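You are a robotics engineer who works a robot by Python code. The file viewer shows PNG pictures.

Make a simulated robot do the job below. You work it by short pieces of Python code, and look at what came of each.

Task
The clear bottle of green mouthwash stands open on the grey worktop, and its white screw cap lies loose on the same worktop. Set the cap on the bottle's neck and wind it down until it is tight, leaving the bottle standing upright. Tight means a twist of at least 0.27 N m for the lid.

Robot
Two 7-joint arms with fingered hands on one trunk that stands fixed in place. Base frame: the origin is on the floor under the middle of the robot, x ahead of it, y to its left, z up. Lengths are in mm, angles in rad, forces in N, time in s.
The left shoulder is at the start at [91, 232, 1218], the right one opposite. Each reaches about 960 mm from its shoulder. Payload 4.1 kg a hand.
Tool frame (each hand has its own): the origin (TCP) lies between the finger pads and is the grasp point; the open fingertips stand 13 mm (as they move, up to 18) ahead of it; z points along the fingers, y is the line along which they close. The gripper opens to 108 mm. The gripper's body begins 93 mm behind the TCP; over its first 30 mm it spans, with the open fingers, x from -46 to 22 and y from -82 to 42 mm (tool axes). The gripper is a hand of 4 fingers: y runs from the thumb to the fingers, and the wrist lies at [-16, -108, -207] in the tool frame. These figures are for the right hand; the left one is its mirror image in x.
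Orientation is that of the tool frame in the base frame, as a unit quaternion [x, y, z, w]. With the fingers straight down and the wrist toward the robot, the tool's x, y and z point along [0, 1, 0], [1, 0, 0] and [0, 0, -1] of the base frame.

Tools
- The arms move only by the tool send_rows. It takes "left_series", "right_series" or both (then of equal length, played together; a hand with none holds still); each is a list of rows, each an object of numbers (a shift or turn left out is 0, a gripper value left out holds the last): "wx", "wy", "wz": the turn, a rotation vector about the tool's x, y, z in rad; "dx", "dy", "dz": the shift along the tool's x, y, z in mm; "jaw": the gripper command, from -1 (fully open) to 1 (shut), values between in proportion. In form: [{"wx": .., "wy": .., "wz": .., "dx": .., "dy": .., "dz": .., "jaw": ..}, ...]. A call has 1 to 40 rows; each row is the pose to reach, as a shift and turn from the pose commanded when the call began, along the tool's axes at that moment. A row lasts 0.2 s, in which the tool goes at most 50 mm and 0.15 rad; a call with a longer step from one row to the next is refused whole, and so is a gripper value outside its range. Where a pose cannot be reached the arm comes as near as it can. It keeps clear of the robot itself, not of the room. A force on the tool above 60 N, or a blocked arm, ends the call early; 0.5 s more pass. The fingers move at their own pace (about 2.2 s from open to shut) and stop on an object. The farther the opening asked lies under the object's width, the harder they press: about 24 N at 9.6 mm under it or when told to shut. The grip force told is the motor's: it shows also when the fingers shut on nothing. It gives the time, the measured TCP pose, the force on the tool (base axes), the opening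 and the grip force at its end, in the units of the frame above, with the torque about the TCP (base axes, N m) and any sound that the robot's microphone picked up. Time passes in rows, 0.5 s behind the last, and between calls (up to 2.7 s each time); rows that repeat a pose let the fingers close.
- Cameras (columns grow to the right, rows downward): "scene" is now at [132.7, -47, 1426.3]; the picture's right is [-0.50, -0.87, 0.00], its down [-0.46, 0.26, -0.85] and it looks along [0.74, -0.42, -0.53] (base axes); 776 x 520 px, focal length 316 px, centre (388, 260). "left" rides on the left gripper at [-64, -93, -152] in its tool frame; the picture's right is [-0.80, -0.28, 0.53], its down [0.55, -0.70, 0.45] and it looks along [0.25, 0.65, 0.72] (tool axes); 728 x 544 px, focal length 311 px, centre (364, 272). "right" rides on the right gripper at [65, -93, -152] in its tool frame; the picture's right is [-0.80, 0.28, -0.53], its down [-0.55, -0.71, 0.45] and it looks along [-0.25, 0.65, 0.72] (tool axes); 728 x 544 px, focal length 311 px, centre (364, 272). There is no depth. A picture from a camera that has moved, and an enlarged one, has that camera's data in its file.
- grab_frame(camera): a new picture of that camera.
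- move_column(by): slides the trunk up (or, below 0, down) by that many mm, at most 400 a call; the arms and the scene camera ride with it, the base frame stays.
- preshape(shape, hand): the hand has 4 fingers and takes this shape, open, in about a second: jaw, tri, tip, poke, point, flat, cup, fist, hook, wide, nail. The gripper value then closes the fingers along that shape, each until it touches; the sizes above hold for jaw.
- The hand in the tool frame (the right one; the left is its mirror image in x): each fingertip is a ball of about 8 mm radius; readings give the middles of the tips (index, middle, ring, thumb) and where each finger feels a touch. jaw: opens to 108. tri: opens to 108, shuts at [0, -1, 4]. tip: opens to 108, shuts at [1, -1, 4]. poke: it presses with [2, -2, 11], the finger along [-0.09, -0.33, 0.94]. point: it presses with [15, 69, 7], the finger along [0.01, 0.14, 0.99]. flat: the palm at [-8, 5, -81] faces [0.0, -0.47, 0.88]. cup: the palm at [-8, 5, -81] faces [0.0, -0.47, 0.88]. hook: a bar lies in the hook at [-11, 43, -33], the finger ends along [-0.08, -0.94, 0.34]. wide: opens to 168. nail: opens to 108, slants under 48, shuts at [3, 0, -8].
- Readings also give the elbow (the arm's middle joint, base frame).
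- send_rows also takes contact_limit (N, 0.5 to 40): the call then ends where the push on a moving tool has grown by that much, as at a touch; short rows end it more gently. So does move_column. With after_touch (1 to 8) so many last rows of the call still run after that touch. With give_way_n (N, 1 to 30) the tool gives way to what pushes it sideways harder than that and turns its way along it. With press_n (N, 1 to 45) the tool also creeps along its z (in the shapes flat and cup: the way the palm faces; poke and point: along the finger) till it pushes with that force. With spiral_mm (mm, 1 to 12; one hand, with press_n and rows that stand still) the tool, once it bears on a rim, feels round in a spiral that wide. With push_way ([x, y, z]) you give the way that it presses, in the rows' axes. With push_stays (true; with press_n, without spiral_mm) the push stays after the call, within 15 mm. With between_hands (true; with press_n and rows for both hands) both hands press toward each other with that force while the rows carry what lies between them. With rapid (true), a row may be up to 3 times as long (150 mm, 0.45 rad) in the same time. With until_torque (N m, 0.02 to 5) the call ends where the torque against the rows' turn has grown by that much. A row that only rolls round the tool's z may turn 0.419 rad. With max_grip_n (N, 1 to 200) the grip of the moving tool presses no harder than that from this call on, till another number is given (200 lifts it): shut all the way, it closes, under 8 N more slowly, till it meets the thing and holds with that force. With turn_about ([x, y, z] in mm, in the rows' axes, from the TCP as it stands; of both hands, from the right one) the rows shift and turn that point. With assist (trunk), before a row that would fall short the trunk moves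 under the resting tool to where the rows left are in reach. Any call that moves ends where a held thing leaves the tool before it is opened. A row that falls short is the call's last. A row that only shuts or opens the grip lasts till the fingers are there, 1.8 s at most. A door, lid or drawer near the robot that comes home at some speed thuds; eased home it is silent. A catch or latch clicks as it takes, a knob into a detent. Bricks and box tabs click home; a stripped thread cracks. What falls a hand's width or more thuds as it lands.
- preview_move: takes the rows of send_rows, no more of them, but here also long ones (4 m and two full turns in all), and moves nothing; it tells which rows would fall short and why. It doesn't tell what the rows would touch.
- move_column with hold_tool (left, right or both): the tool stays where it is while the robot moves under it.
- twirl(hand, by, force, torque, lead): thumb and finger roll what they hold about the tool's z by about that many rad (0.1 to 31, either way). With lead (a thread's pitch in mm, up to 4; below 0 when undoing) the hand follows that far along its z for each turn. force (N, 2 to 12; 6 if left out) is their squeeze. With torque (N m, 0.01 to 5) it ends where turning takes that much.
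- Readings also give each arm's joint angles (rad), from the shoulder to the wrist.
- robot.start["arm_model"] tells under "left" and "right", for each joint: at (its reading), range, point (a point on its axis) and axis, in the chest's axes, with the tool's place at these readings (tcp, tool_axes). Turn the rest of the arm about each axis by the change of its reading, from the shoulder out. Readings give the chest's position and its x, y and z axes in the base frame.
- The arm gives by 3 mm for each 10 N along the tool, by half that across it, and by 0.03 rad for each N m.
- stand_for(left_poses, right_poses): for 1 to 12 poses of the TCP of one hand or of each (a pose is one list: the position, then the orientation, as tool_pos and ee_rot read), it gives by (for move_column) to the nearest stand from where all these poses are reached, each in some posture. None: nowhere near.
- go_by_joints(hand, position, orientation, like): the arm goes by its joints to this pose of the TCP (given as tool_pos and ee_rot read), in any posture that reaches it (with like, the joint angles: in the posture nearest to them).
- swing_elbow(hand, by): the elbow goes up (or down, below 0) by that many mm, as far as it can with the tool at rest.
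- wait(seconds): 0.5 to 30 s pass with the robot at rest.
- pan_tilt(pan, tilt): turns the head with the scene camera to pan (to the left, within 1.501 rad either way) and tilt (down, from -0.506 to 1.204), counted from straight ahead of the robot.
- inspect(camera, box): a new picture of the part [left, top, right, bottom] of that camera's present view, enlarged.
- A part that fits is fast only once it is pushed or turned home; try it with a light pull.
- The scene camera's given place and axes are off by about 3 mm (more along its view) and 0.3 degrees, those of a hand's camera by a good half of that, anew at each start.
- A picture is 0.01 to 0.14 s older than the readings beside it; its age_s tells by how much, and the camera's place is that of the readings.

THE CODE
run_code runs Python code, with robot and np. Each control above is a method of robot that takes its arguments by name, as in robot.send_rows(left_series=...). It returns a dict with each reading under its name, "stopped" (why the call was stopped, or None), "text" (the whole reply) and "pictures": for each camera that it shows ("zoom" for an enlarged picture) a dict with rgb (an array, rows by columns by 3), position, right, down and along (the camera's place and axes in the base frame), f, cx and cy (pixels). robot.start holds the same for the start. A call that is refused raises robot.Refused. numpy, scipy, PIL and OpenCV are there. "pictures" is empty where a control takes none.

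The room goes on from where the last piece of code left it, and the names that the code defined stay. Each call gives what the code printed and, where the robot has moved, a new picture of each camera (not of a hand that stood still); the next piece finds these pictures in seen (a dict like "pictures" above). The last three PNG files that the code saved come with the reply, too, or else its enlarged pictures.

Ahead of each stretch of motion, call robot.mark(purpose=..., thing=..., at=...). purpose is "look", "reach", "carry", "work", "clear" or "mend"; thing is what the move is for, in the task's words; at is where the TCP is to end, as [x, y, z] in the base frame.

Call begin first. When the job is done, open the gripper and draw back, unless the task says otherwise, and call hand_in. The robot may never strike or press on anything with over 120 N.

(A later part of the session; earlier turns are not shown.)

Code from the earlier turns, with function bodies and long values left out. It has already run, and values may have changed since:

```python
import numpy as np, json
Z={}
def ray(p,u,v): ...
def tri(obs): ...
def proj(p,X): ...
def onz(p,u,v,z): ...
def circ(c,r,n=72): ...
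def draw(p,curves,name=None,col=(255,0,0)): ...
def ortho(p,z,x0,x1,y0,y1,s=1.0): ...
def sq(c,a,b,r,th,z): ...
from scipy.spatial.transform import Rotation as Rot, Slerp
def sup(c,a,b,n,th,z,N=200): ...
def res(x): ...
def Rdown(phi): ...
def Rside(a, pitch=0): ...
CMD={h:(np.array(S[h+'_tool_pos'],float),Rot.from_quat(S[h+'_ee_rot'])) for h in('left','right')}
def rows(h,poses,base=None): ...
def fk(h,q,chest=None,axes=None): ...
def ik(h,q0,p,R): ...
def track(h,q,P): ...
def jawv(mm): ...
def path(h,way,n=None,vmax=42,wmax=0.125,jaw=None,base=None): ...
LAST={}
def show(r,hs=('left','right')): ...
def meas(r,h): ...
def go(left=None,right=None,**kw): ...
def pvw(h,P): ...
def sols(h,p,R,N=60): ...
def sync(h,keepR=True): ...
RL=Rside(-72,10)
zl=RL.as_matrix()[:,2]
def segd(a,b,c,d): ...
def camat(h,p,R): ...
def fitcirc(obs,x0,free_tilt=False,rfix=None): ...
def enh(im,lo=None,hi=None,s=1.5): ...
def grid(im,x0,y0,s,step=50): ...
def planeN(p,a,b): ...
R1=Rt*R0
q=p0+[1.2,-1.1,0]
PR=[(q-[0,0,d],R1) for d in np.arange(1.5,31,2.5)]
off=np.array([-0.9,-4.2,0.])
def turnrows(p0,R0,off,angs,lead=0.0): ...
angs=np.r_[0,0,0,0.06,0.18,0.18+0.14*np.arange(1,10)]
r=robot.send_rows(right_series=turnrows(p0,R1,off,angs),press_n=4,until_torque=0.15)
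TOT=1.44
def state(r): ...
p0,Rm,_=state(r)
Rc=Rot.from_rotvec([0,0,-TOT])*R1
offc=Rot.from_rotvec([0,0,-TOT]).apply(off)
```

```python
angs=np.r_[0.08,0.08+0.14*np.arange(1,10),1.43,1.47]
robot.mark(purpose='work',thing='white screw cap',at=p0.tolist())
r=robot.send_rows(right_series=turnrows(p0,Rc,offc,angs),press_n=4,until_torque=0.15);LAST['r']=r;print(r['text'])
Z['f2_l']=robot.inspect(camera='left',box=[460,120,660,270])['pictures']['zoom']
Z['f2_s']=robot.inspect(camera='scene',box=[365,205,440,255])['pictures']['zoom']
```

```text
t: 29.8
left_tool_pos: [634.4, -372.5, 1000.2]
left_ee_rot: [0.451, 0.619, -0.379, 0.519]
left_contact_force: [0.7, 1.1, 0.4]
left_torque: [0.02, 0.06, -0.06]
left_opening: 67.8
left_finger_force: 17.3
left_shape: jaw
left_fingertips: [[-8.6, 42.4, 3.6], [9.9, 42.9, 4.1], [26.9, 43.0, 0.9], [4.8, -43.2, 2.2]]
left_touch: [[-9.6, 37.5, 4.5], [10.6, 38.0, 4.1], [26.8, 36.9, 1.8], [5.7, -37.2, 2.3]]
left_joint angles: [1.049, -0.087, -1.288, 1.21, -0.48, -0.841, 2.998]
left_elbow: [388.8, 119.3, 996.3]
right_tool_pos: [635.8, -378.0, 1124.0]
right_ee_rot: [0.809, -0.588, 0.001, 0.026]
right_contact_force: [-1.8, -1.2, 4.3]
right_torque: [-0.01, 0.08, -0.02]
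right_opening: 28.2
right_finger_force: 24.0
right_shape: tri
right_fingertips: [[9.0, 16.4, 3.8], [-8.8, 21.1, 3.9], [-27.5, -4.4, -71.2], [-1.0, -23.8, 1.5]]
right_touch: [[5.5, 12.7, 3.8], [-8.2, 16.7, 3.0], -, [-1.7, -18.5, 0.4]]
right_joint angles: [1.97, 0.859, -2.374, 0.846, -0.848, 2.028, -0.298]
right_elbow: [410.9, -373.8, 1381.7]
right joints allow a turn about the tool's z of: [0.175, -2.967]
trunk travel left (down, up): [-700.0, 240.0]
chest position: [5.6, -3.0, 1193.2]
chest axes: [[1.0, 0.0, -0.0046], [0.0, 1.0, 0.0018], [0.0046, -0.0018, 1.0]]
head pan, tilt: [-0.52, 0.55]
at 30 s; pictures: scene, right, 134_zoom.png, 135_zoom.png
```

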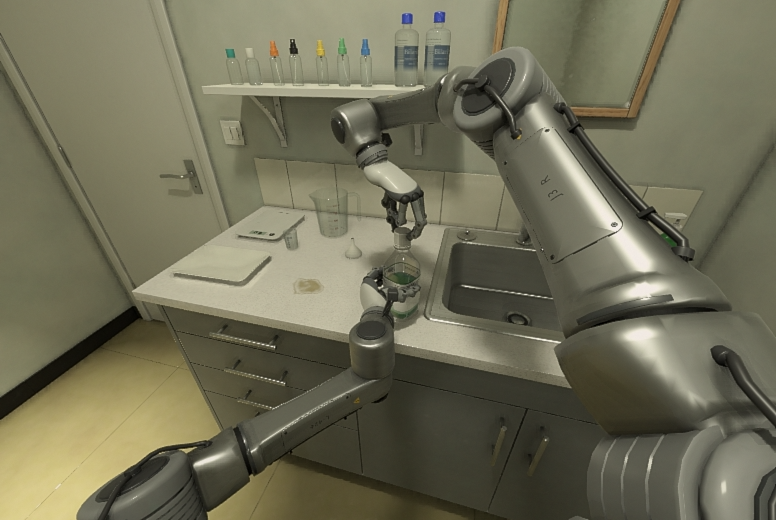

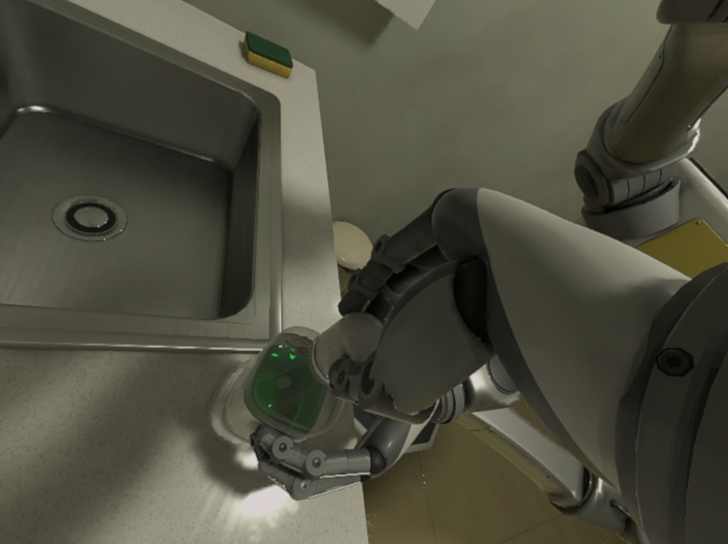

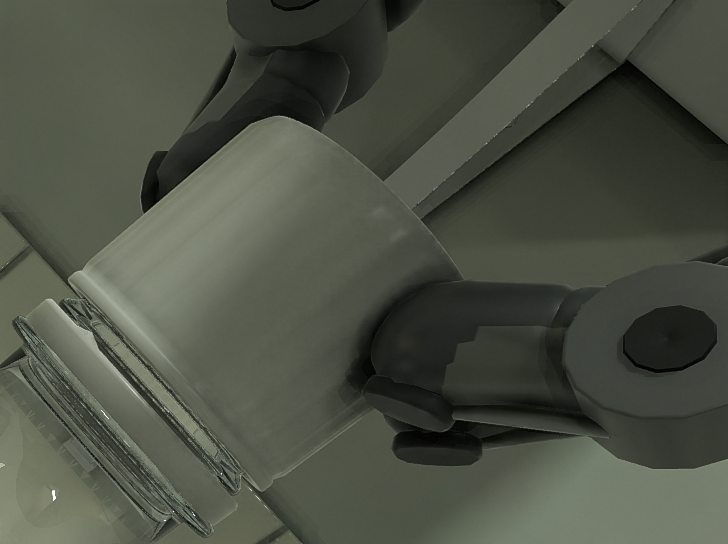

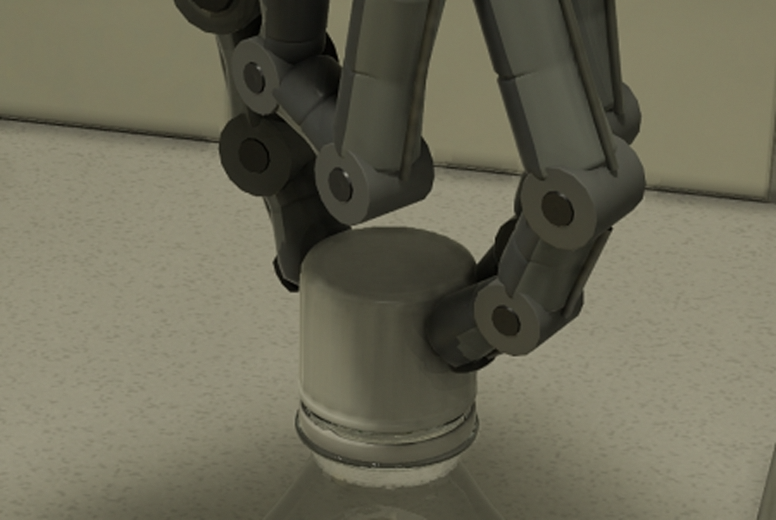

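```python
TOT=2.91
p0,Rm,_=state(r);Rc=Rot.from_rotvec([0,0,-TOT])*R1;CMD['right']=(p0-[0,0,1.0],Rc)
AX=np.array([635.1,-373.6,1122.5]);ph0=5-np.degrees(TOT);PH=6
g=AX-Rdown(PH).apply([-0.7,-0.5,0])
def backrows(ph0,PH,g,p0,Rc,op=66):
    n=int(np.ceil(np.radians(PH-ph0-12)/0.30))
    v=np.minimum(1,np.arange(n+1,0,-1)/2.0);ph=ph0+12+(PH-ph0-12)*np.cumsum(v)/v.sum()
    return [(p0,Rc,jawv(op)),((p0+g)/2,Rdown(ph0+5),None),(g,Rdown(ph0+12),None)]+[(g,Rdown(a),None) for a in ph]+[(g,Rdown(PH),1.0)]
PR=backrows(ph0,PH,g,*CMD['right'])
pv=pvw('right',PR);print(len(PR),pv)
if 'every row' in pv:
    robot.mark(purpose='reach',thing='white screw cap',at=g.tolist())
    r=go(right=PR);print(r['text'])
    Z['f3_l']=robot.inspect(camera='left',box=[460,120,660,270])['pictures']['zoom']
    Z['f3_s']=robot.inspect(camera='scene',box=[365,205,440,255])['pictures']['zoom']
```

```text
15 every row is in reach
t: 37.4
left_tool_pos: [634.4, -373.1, 1000.1]
left_ee_rot: [0.451, 0.619, -0.379, 0.519]
left_contact_force: [0.7, -0.2, -0.1]
left_torque: [-0.01, 0.07, -0.06]
left_opening: 67.2
left_finger_force: 17.7
left_shape: jaw
left_fingertips: [[-8.6, 42.4, 3.6], [9.9, 42.9, 4.1], [26.9, 43.0, 0.9], [4.8, -43.2, 2.2]]
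left_touch: [[-8.8, 37.3, 4.1], [10.5, 37.8, 2.9], [27.2, 37.2, 0.5], [5.3, -38.2, 2.4]]
left_joint angles: [1.049, -0.087, -1.286, 1.211, -0.478, -0.841, 2.997]
left_elbow: [388.7, 118.1, 996.4]
right_tool_pos: [636.0, -371.7, 1122.2]
right_ee_rot: [0.669, 0.743, -0.002, -0.001]
right_contact_force: [-0.3, -0.3, 0.6]
right_torque: [-0.02, 0.02, 0.03]
right_opening: 28.3
right_finger_force: 24.0
right_shape: tri
right_fingertips: [[10.0, 19.2, 4.3], [-10.5, 19.8, 2.2], [-26.6, -8.4, -64.8], [-1.7, -25.1, 3.3]]
right_touch: [[6.4, 15.0, 4.2], [-8.2, 15.5, 3.3], -, [-0.7, -20.1, 2.5]]
right_joint angles: [2.011, 1.531, -1.991, 1.669, -1.386, 0.827, -2.759]
right_elbow: [234.9, -552.8, 1377.2]
right joints allow a turn about the tool's z of: [6.109, 0.0]
trunk travel left (down, up): [-700.0, 240.0]
chest position: [5.3, -4.2, 1192.0]
chest axes: [[1.0, 0.0, -0.0042], [0.0, 1.0, 0.0027], [0.0042, -0.0027, 1.0]]
head pan, tilt: [-0.52, 0.55]
at 37 s; pictures: scene, right, 139_zoom.png, 140_zoom.png
```

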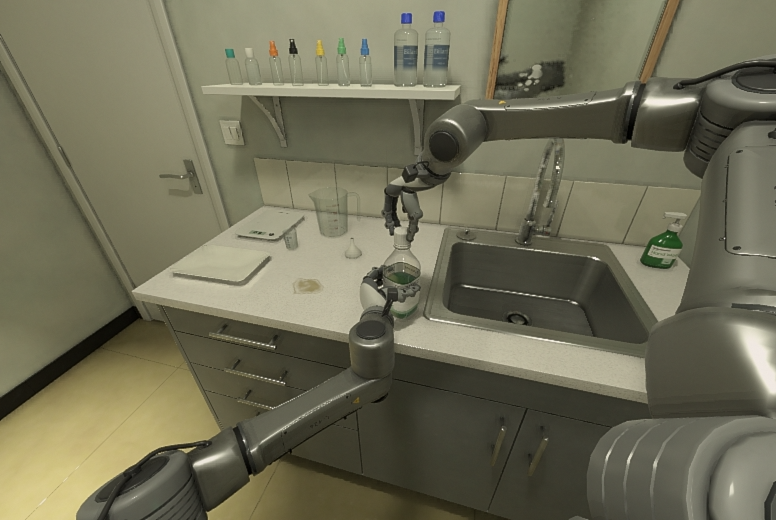

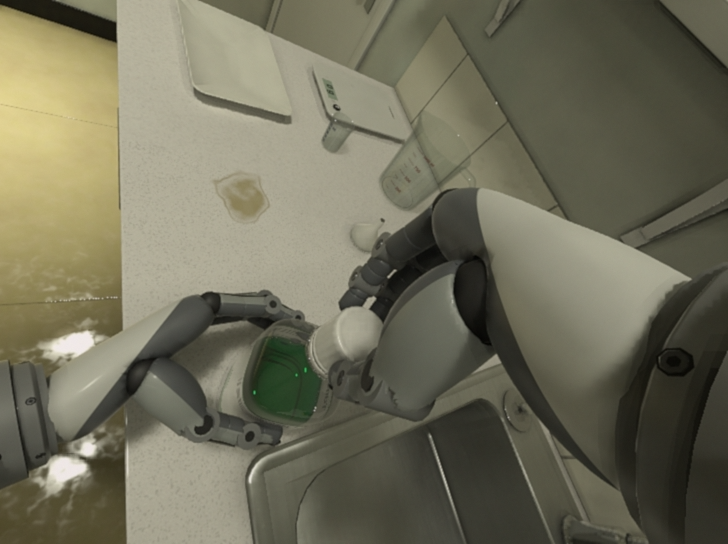

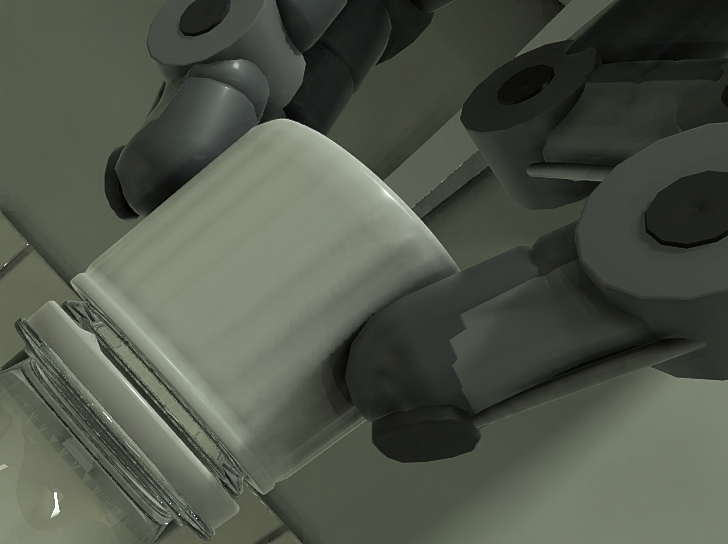

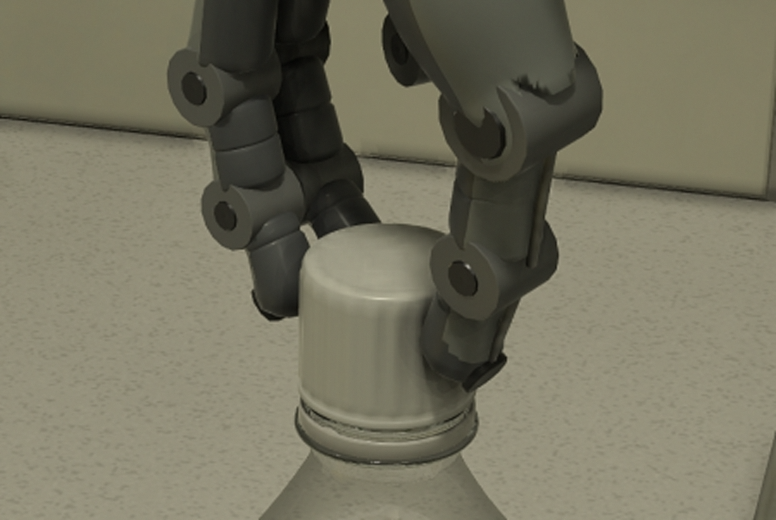

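```python
p0=meas(r,'right')[0];Rc=Rdown(PH);offc=np.array([-0.8,-1.6,0])
angs=np.r_[0,0.06,0.18,0.18+0.14*np.arange(1,19),2.8,2.85]
pv=robot.preview_move(right_series=turnrows(p0,Rc,offc,angs))['text'];print(pv)
if 'every row' in pv:
    robot.mark(purpose='work',thing='white screw cap',at=p0.tolist())
    r=robot.send_rows(right_series=turnrows(p0,Rc,offc,angs),press_n=4,until_torque=0.16);LAST['r']=r;print(r['text'])
    print('turned',-(meas(r,'right')[1]*Rc.inv()).as_rotvec()[2])
    Z['f4_l']=robot.inspect(camera='left',box=[460,120,660,270])['pictures']['zoom']
    Z['f4_s']=robot.inspect(camera='scene',box=[365,205,440,255])['pictures']['zoom']
```

```text
every row is in reach
right fingertips at the last pose, as now bent (base frame): [[620.0, -391.0, 1118.0], [612.0, -373.0, 1119.0], [631.0, -347.0, 1187.0], [656.0, -363.0, 1119.0]]
t: 40.8
left_tool_pos: [632.6, -373.7, 999.8]
left_ee_rot: [0.454, 0.618, -0.381, 0.517]
left_contact_force: [2.2, 1.2, -0.3]
left_torque: [0.02, 0.03, 0.01]
left_opening: 67.3
left_finger_force: 18.0
left_shape: jaw
left_fingertips: [[-8.6, 42.4, 3.6], [9.9, 42.9, 4.1], [26.9, 43.0, 0.9], [4.8, -43.2, 2.2]]
left_touch: [[-8.5, 37.2, 3.9], [10.0, 38.0, 3.6], [27.1, 38.0, 0.9], [4.9, -36.9, 1.2]]
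left_joint angles: [1.049, -0.086, -1.288, 1.215, -0.475, -0.836, 2.993]
left_elbow: [390.8, 121.7, 997.2]
right_tool_pos: [635.3, -373.9, 1121.0]
right_ee_rot: [0.999, 0.045, 0.003, 0.0]
right_contact_force: [-1.5, -0.2, 1.5]
right_torque: [-0.05, 0.04, -0.03]
right_opening: 26.4
right_finger_force: 24.0
right_shape: tri
right_fingertips: [[10.0, 19.2, 4.3], [-10.2, 21.0, 3.5], [-28.4, -4.2, -70.2], [-1.7, -25.1, 3.3]]
right_touch: [[7.6, 14.8, 4.3], [-8.1, 16.0, 4.0], -, [-0.9, -19.4, 2.8]]
right_joint angles: [2.084, 1.131, -2.07, 1.477, -1.55, 1.632, -1.1]
right_elbow: [340.9, -445.7, 1420.6]
right joints allow a turn about the tool's z of: [4.363, -1.745]
trunk travel left (down, up): [-700.0, 240.0]
chest position: [5.0, -3.8, 1192.0]
chest axes: [[1.0, 0.0001, -0.0039], [-0.0001, 1.0, 0.0024], [0.0039, -0.0024, 1.0]]
head pan, tilt: [-0.52, 0.55]
stopped in row 15 (right hand): the torque grew by the amount asked; the commanded pose is now the measured one
turned 1.585481656477552
at 41 s; pictures: scene, right, 144_zoom.png, 145_zoom.png
```

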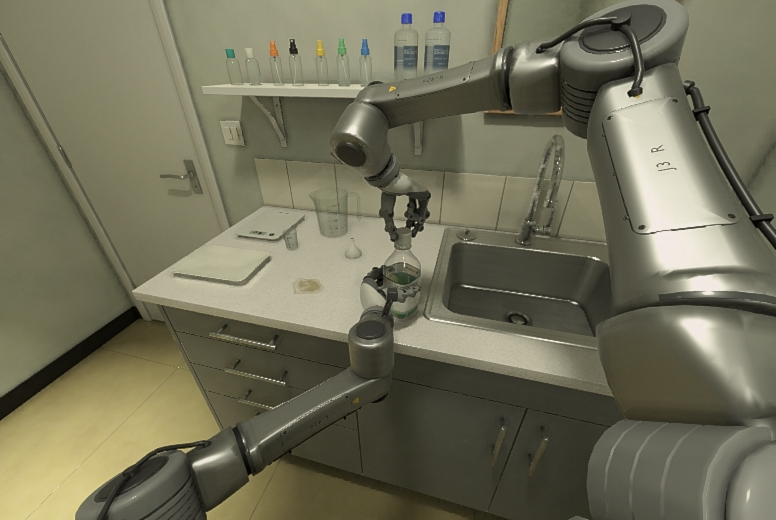

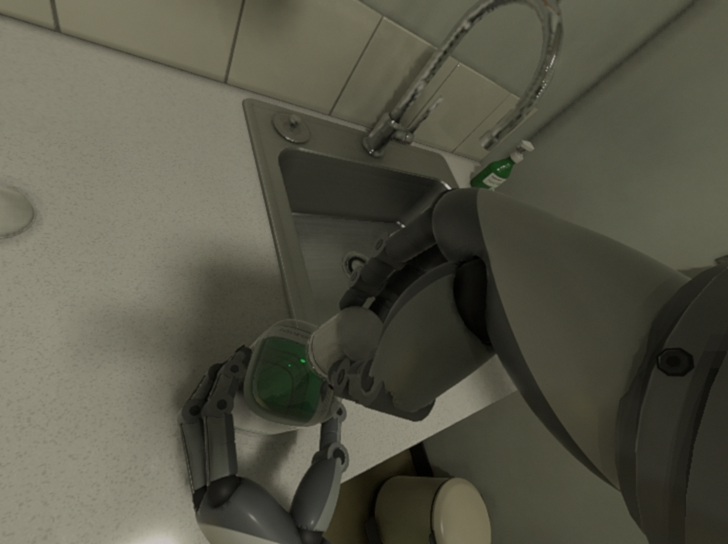

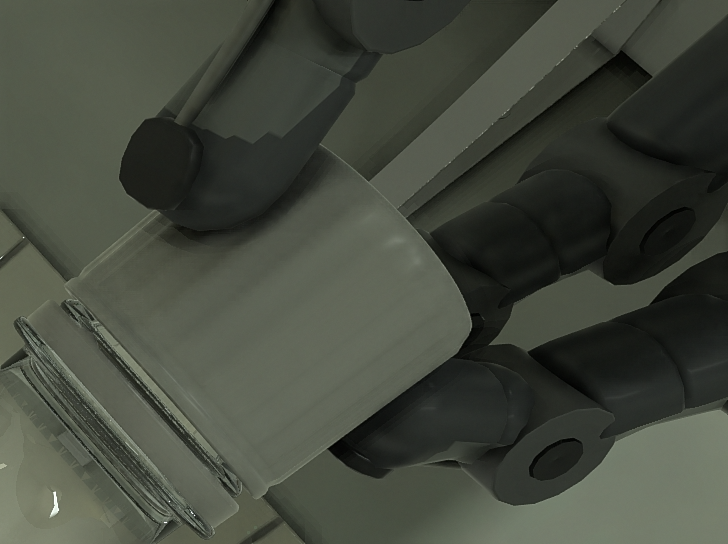

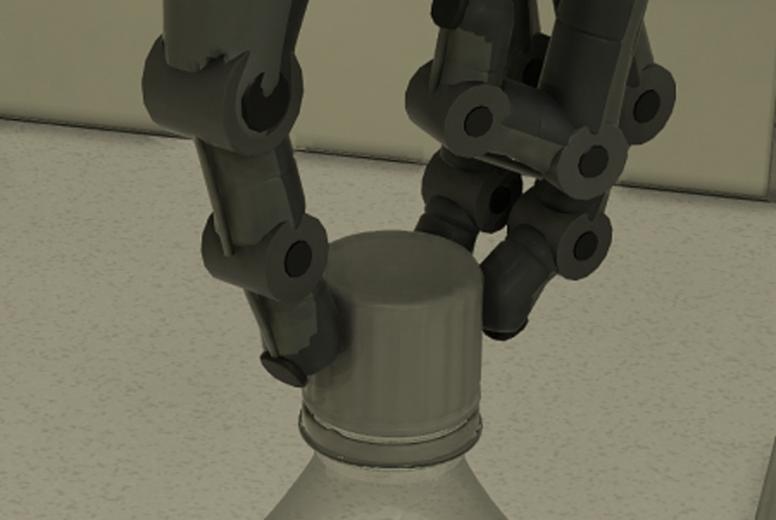

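```python
p0,Rc=meas(r,'right');offc=Rot.from_rotvec([0,0,-1.585]).apply([-0.8,-1.6,0])
angs=np.r_[np.arange(1,7)*0.025,0.15,0.15]
robot.mark(purpose='work',thing='white screw cap',at=p0.tolist())
r=robot.send_rows(right_series=turnrows(p0,Rc,offc,angs),press_n=3,until_torque=0.42);LAST['r']=r;print(r['text'])
print('turned',-(meas(r,'right')[1]*Rc.inv()).as_rotvec()[2])
```

```text
t: 44.1
left_tool_pos: [633.1, -373.1, 999.8]
left_ee_rot: [0.457, 0.617, -0.383, 0.514]
left_contact_force: [2.0, 1.6, -0.1]
left_mean force: [1.23, 1.13, 0.41]
left_torque: [0.02, 0.03, -0.36]
left_opening: 68.1
left_finger_force: 17.8
left_shape: jaw
left_fingertips: [[-9.5, 41.8, 5.2], [9.3, 42.9, 4.2], [26.9, 43.0, 0.9], [3.6, -42.3, 2.6]]
left_touch: [[-9.4, 38.3, 3.5], [10.6, 37.4, 4.3], [27.4, 37.9, 1.0], [5.8, -37.1, 1.9]]
left_joint angles: [1.049, -0.082, -1.288, 1.215, -0.473, -0.824, 2.995]
left_elbow: [390.3, 119.5, 996.9]
right_tool_pos: [635.6, -373.6, 1120.9]
right_ee_rot: [1.0, -0.027, 0.003, -0.001]
right_contact_force: [-2.2, -0.4, 4.6]
right_mean force: [-1.88, -0.43, 3.49]
right_torque: [-0.05, -0.03, 0.42]
right_opening: 25.1
right_finger_force: 23.9
right_shape: tri
right_fingertips: [[10.6, 18.2, 4.4], [-8.6, 21.1, 3.6], [-28.4, -4.2, -70.2], [-1.7, -25.1, 3.3]]
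right_touch: [[7.9, 13.8, 4.2], [-7.9, 16.7, 3.2], -, [-1.1, -20.2, 2.9]]
right_joint angles: [2.066, 1.096, -2.072, 1.414, -1.503, 1.693, -1.007]
right_elbow: [348.4, -437.6, 1414.6]
right joints allow a turn about the tool's z of: [4.363, -1.745]
trunk travel left (down, up): [-700.0, 240.0]
chest position: [3.9, -2.0, 1192.4]
chest axes: [[1.0, 0.0, -0.0039], [0.0, 1.0, 0.0018], [0.0039, -0.0018, 1.0]]
head pan, tilt: [-0.52, 0.55]
turned 0.14400876765146617
at 44 s; pictures: scene, right
```

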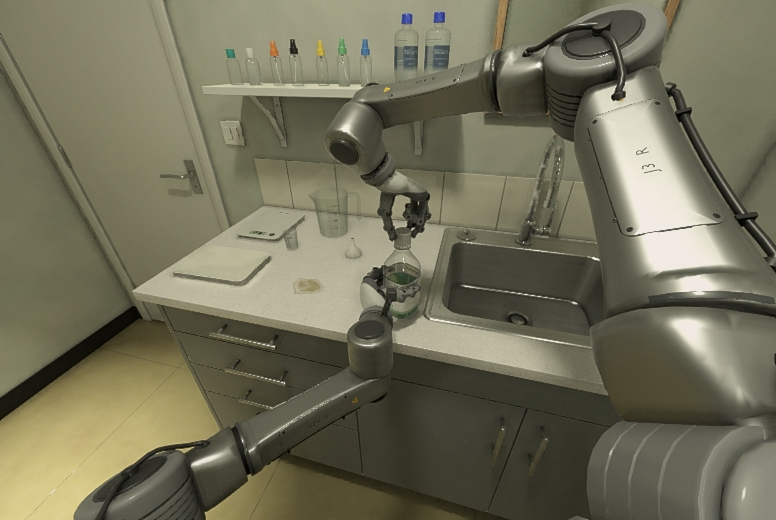

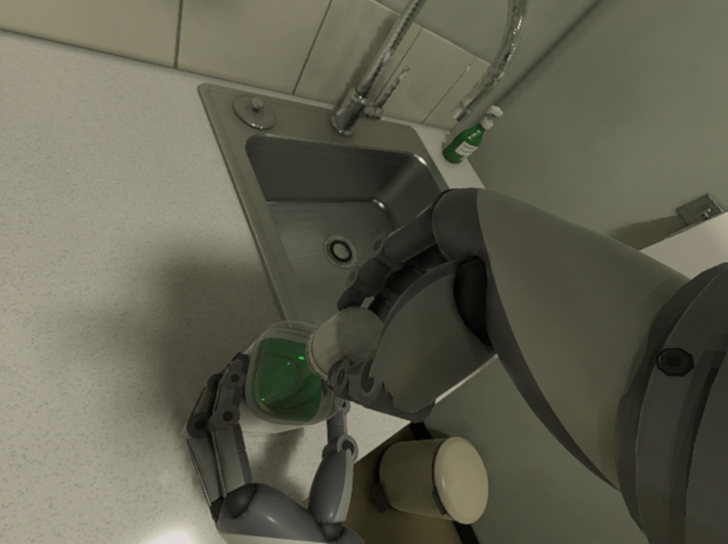

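```python
Z['t_l']=robot.inspect(camera='left',box=[455,130,645,280])['pictures']['zoom']
Z['t_s']=robot.inspect(camera='scene',box=[365,210,440,260])['pictures']['zoom']
Z['t_b']=robot.inspect(camera='left',box=[200,340,400,490])['pictures']['zoom']
```

```text
at 44 s; pictures: 149_zoom.png, 150_zoom.png, 151_zoom.png
```

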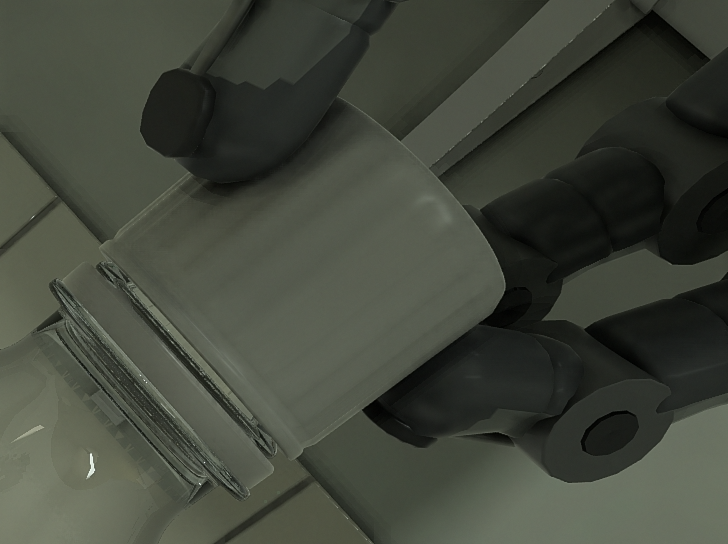

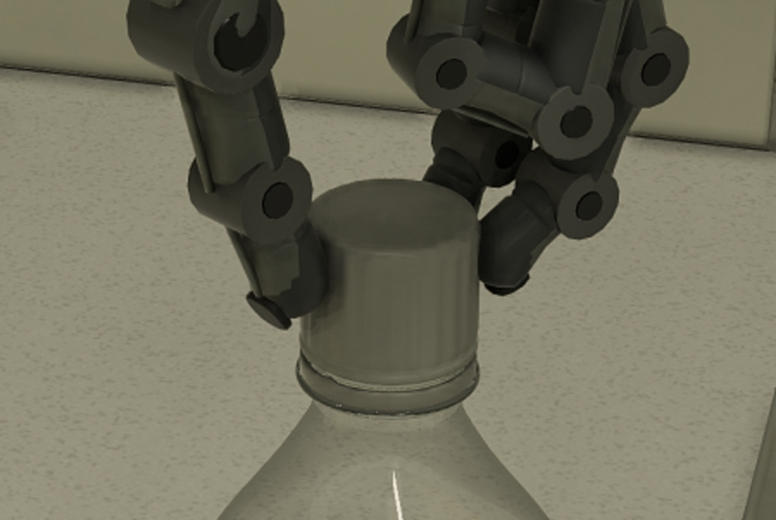

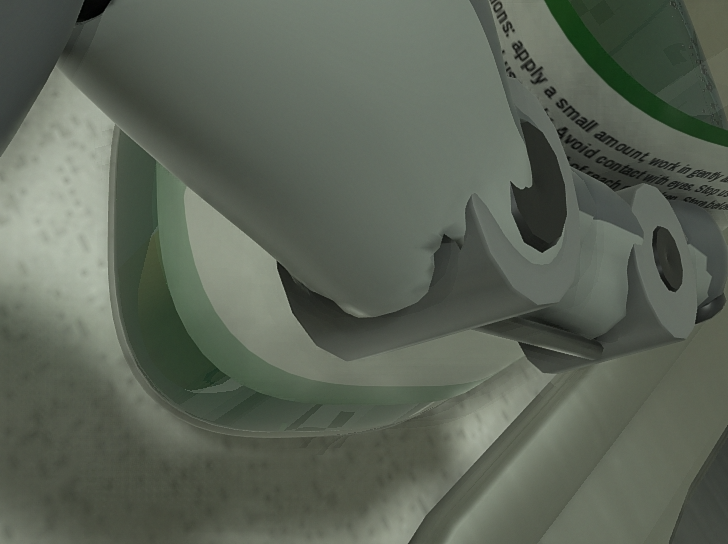

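```python
CMD['right']=meas(r,'right');CMD['left']=(meas(r,'left')[0],RL)
pr,Rr=CMD['right'];pl,_=CMD['left']
er=pr+[-30,10,115];el=pl-140*zl
PR=[(pr,Rr,jawv(80)),(pr,Rr,None)]+path('right',[(pr+[0,0,50],Rr),(er,Rr)],n=8)
PL=[(pl,RL,None),(pl,RL,-1.0)]+path('left',[(pl-70*zl,RL),(el,RL)],n=8)
pv=robot.preview_move(left_series=rows('left',PL),right_series=rows('right',PR))['text'];print(pv)
if 'every row' in pv:
    robot.mark(purpose='clear',thing='mouthwash bottle and its cap',at=er.tolist())
    r=go(left=PL,right=PR);print(r['text'])
    Z['z_s']=robot.inspect(camera='scene',box=[360,215,460,335])['pictures']['zoom']
    Z['z_l']=robot.inspect(camera='left',box=[440,230,640,380])['pictures']['zoom']
```

```text
every row is in reach
left fingertips at the last pose, as now bent (base frame): [[634.0, -235.0, 1032.0], [634.0, -231.0, 1015.0], [632.0, -224.0, 998.0], [552.0, -256.0, 1020.0]]
right fingertips at the last pose, as now bent (base frame): [[616.0, -382.0, 1230.0], [595.0, -384.0, 1230.0], [578.0, -358.0, 1305.0], [605.0, -339.0, 1231.0]]
t: 50.5
left_tool_pos: [592.3, -240.2, 1023.4]
left_ee_rot: [0.453, 0.619, -0.38, 0.518]
left_contact_force: [-0.1, 0.4, -0.7]
left_torque: [0.03, 0.0, 0.02]
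left_opening: 107.8
left_finger_force: 0.1
left_shape: jaw
left_fingertips: [[-9.1, 58.4, 4.5], [8.9, 61.2, 4.7], [26.3, 61.9, 0.9], [6.7, -61.2, 2.1]]
left_joint angles: [0.857, 0.202, -1.218, 1.77, -0.422, -0.993, 2.749]
left_elbow: [378.6, 243.7, 953.2]
right_tool_pos: [606.0, -365.0, 1234.7]
right_ee_rot: [1.0, -0.031, 0.002, -0.001]
right_contact_force: [0.0, -0.1, -1.0]
right_torque: [0.0, 0.01, -0.01]
right_opening: 79.3
right_finger_force: 0.1
right_shape: tri
right_fingertips: [[10.0, 48.2, 5.1], [-9.0, 47.4, 4.4], [-27.7, -7.3, -60.4], [-5.0, -48.0, 3.4]]
right_joint angles: [2.243, 1.14, -2.035, 1.382, -1.463, 1.887, -1.114]
right_elbow: [312.0, -434.5, 1460.0]
left joints allow a turn about the tool's z of: [0.873, -1.571]
right joints allow a turn about the tool's z of: [0.873, -1.745]
trunk travel left (down, up): [-700.0, 240.0]
chest position: [4.2, -1.7, 1192.4]
chest axes: [[1.0, 0.0, -0.0042], [0.0, 1.0, 0.0015], [0.0042, -0.0015, 1.0]]
head pan, tilt: [-0.52, 0.55]
at 50 s; pictures: scene, right, left, 154_zoom.png, 155_zoom.png
```

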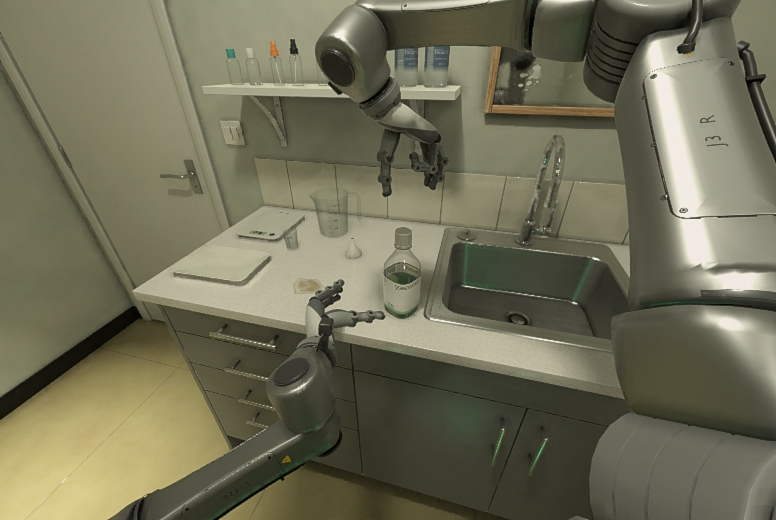

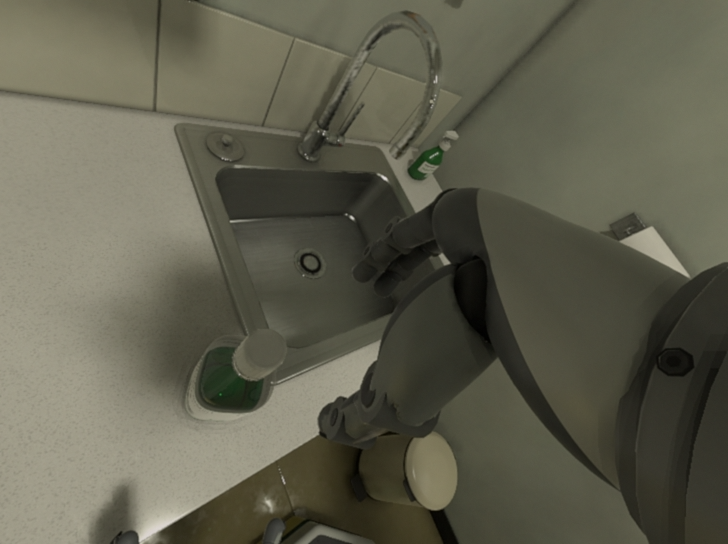

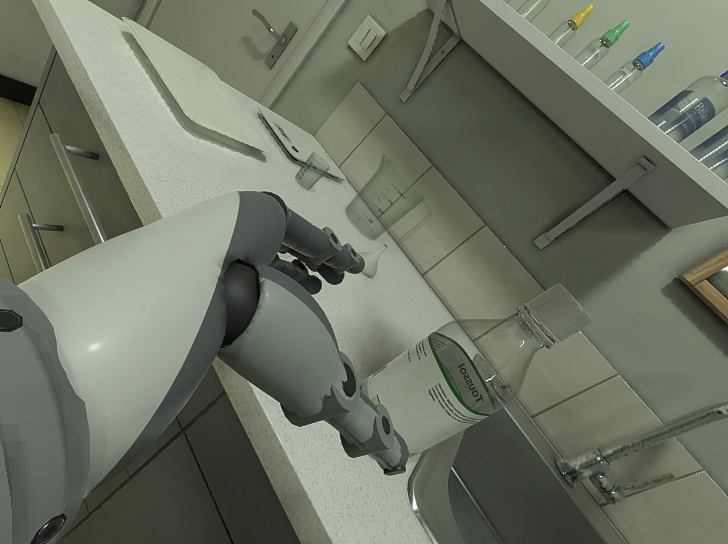

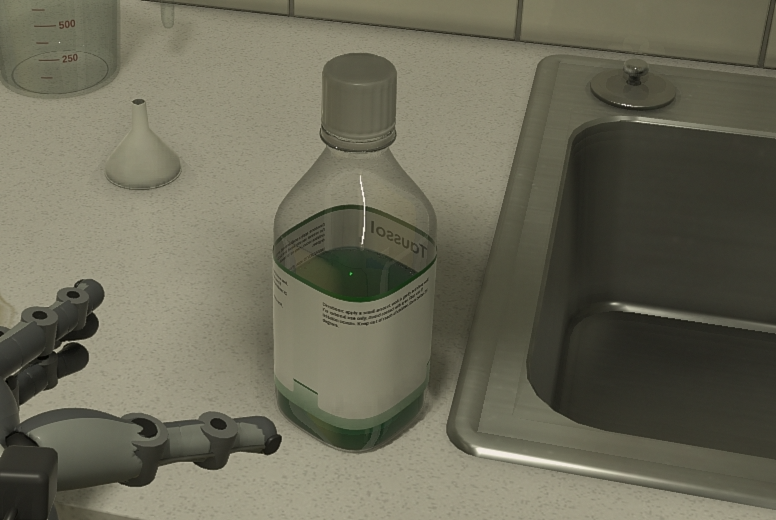

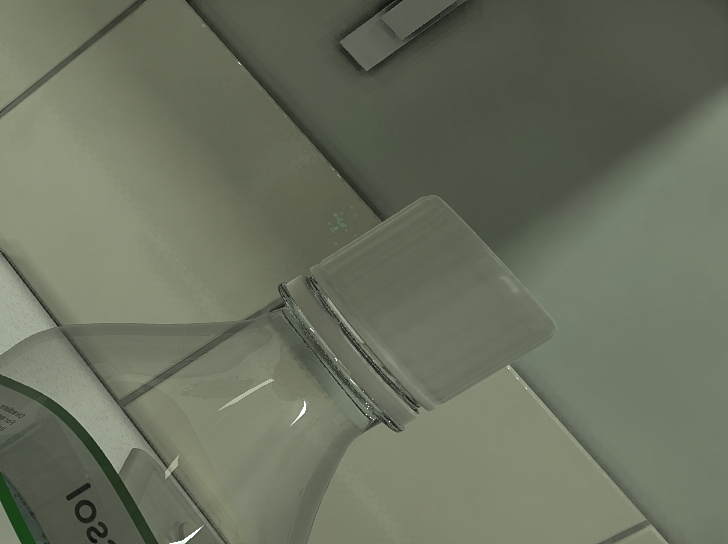

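Request:
hand_in()

```text
Handed in.
```

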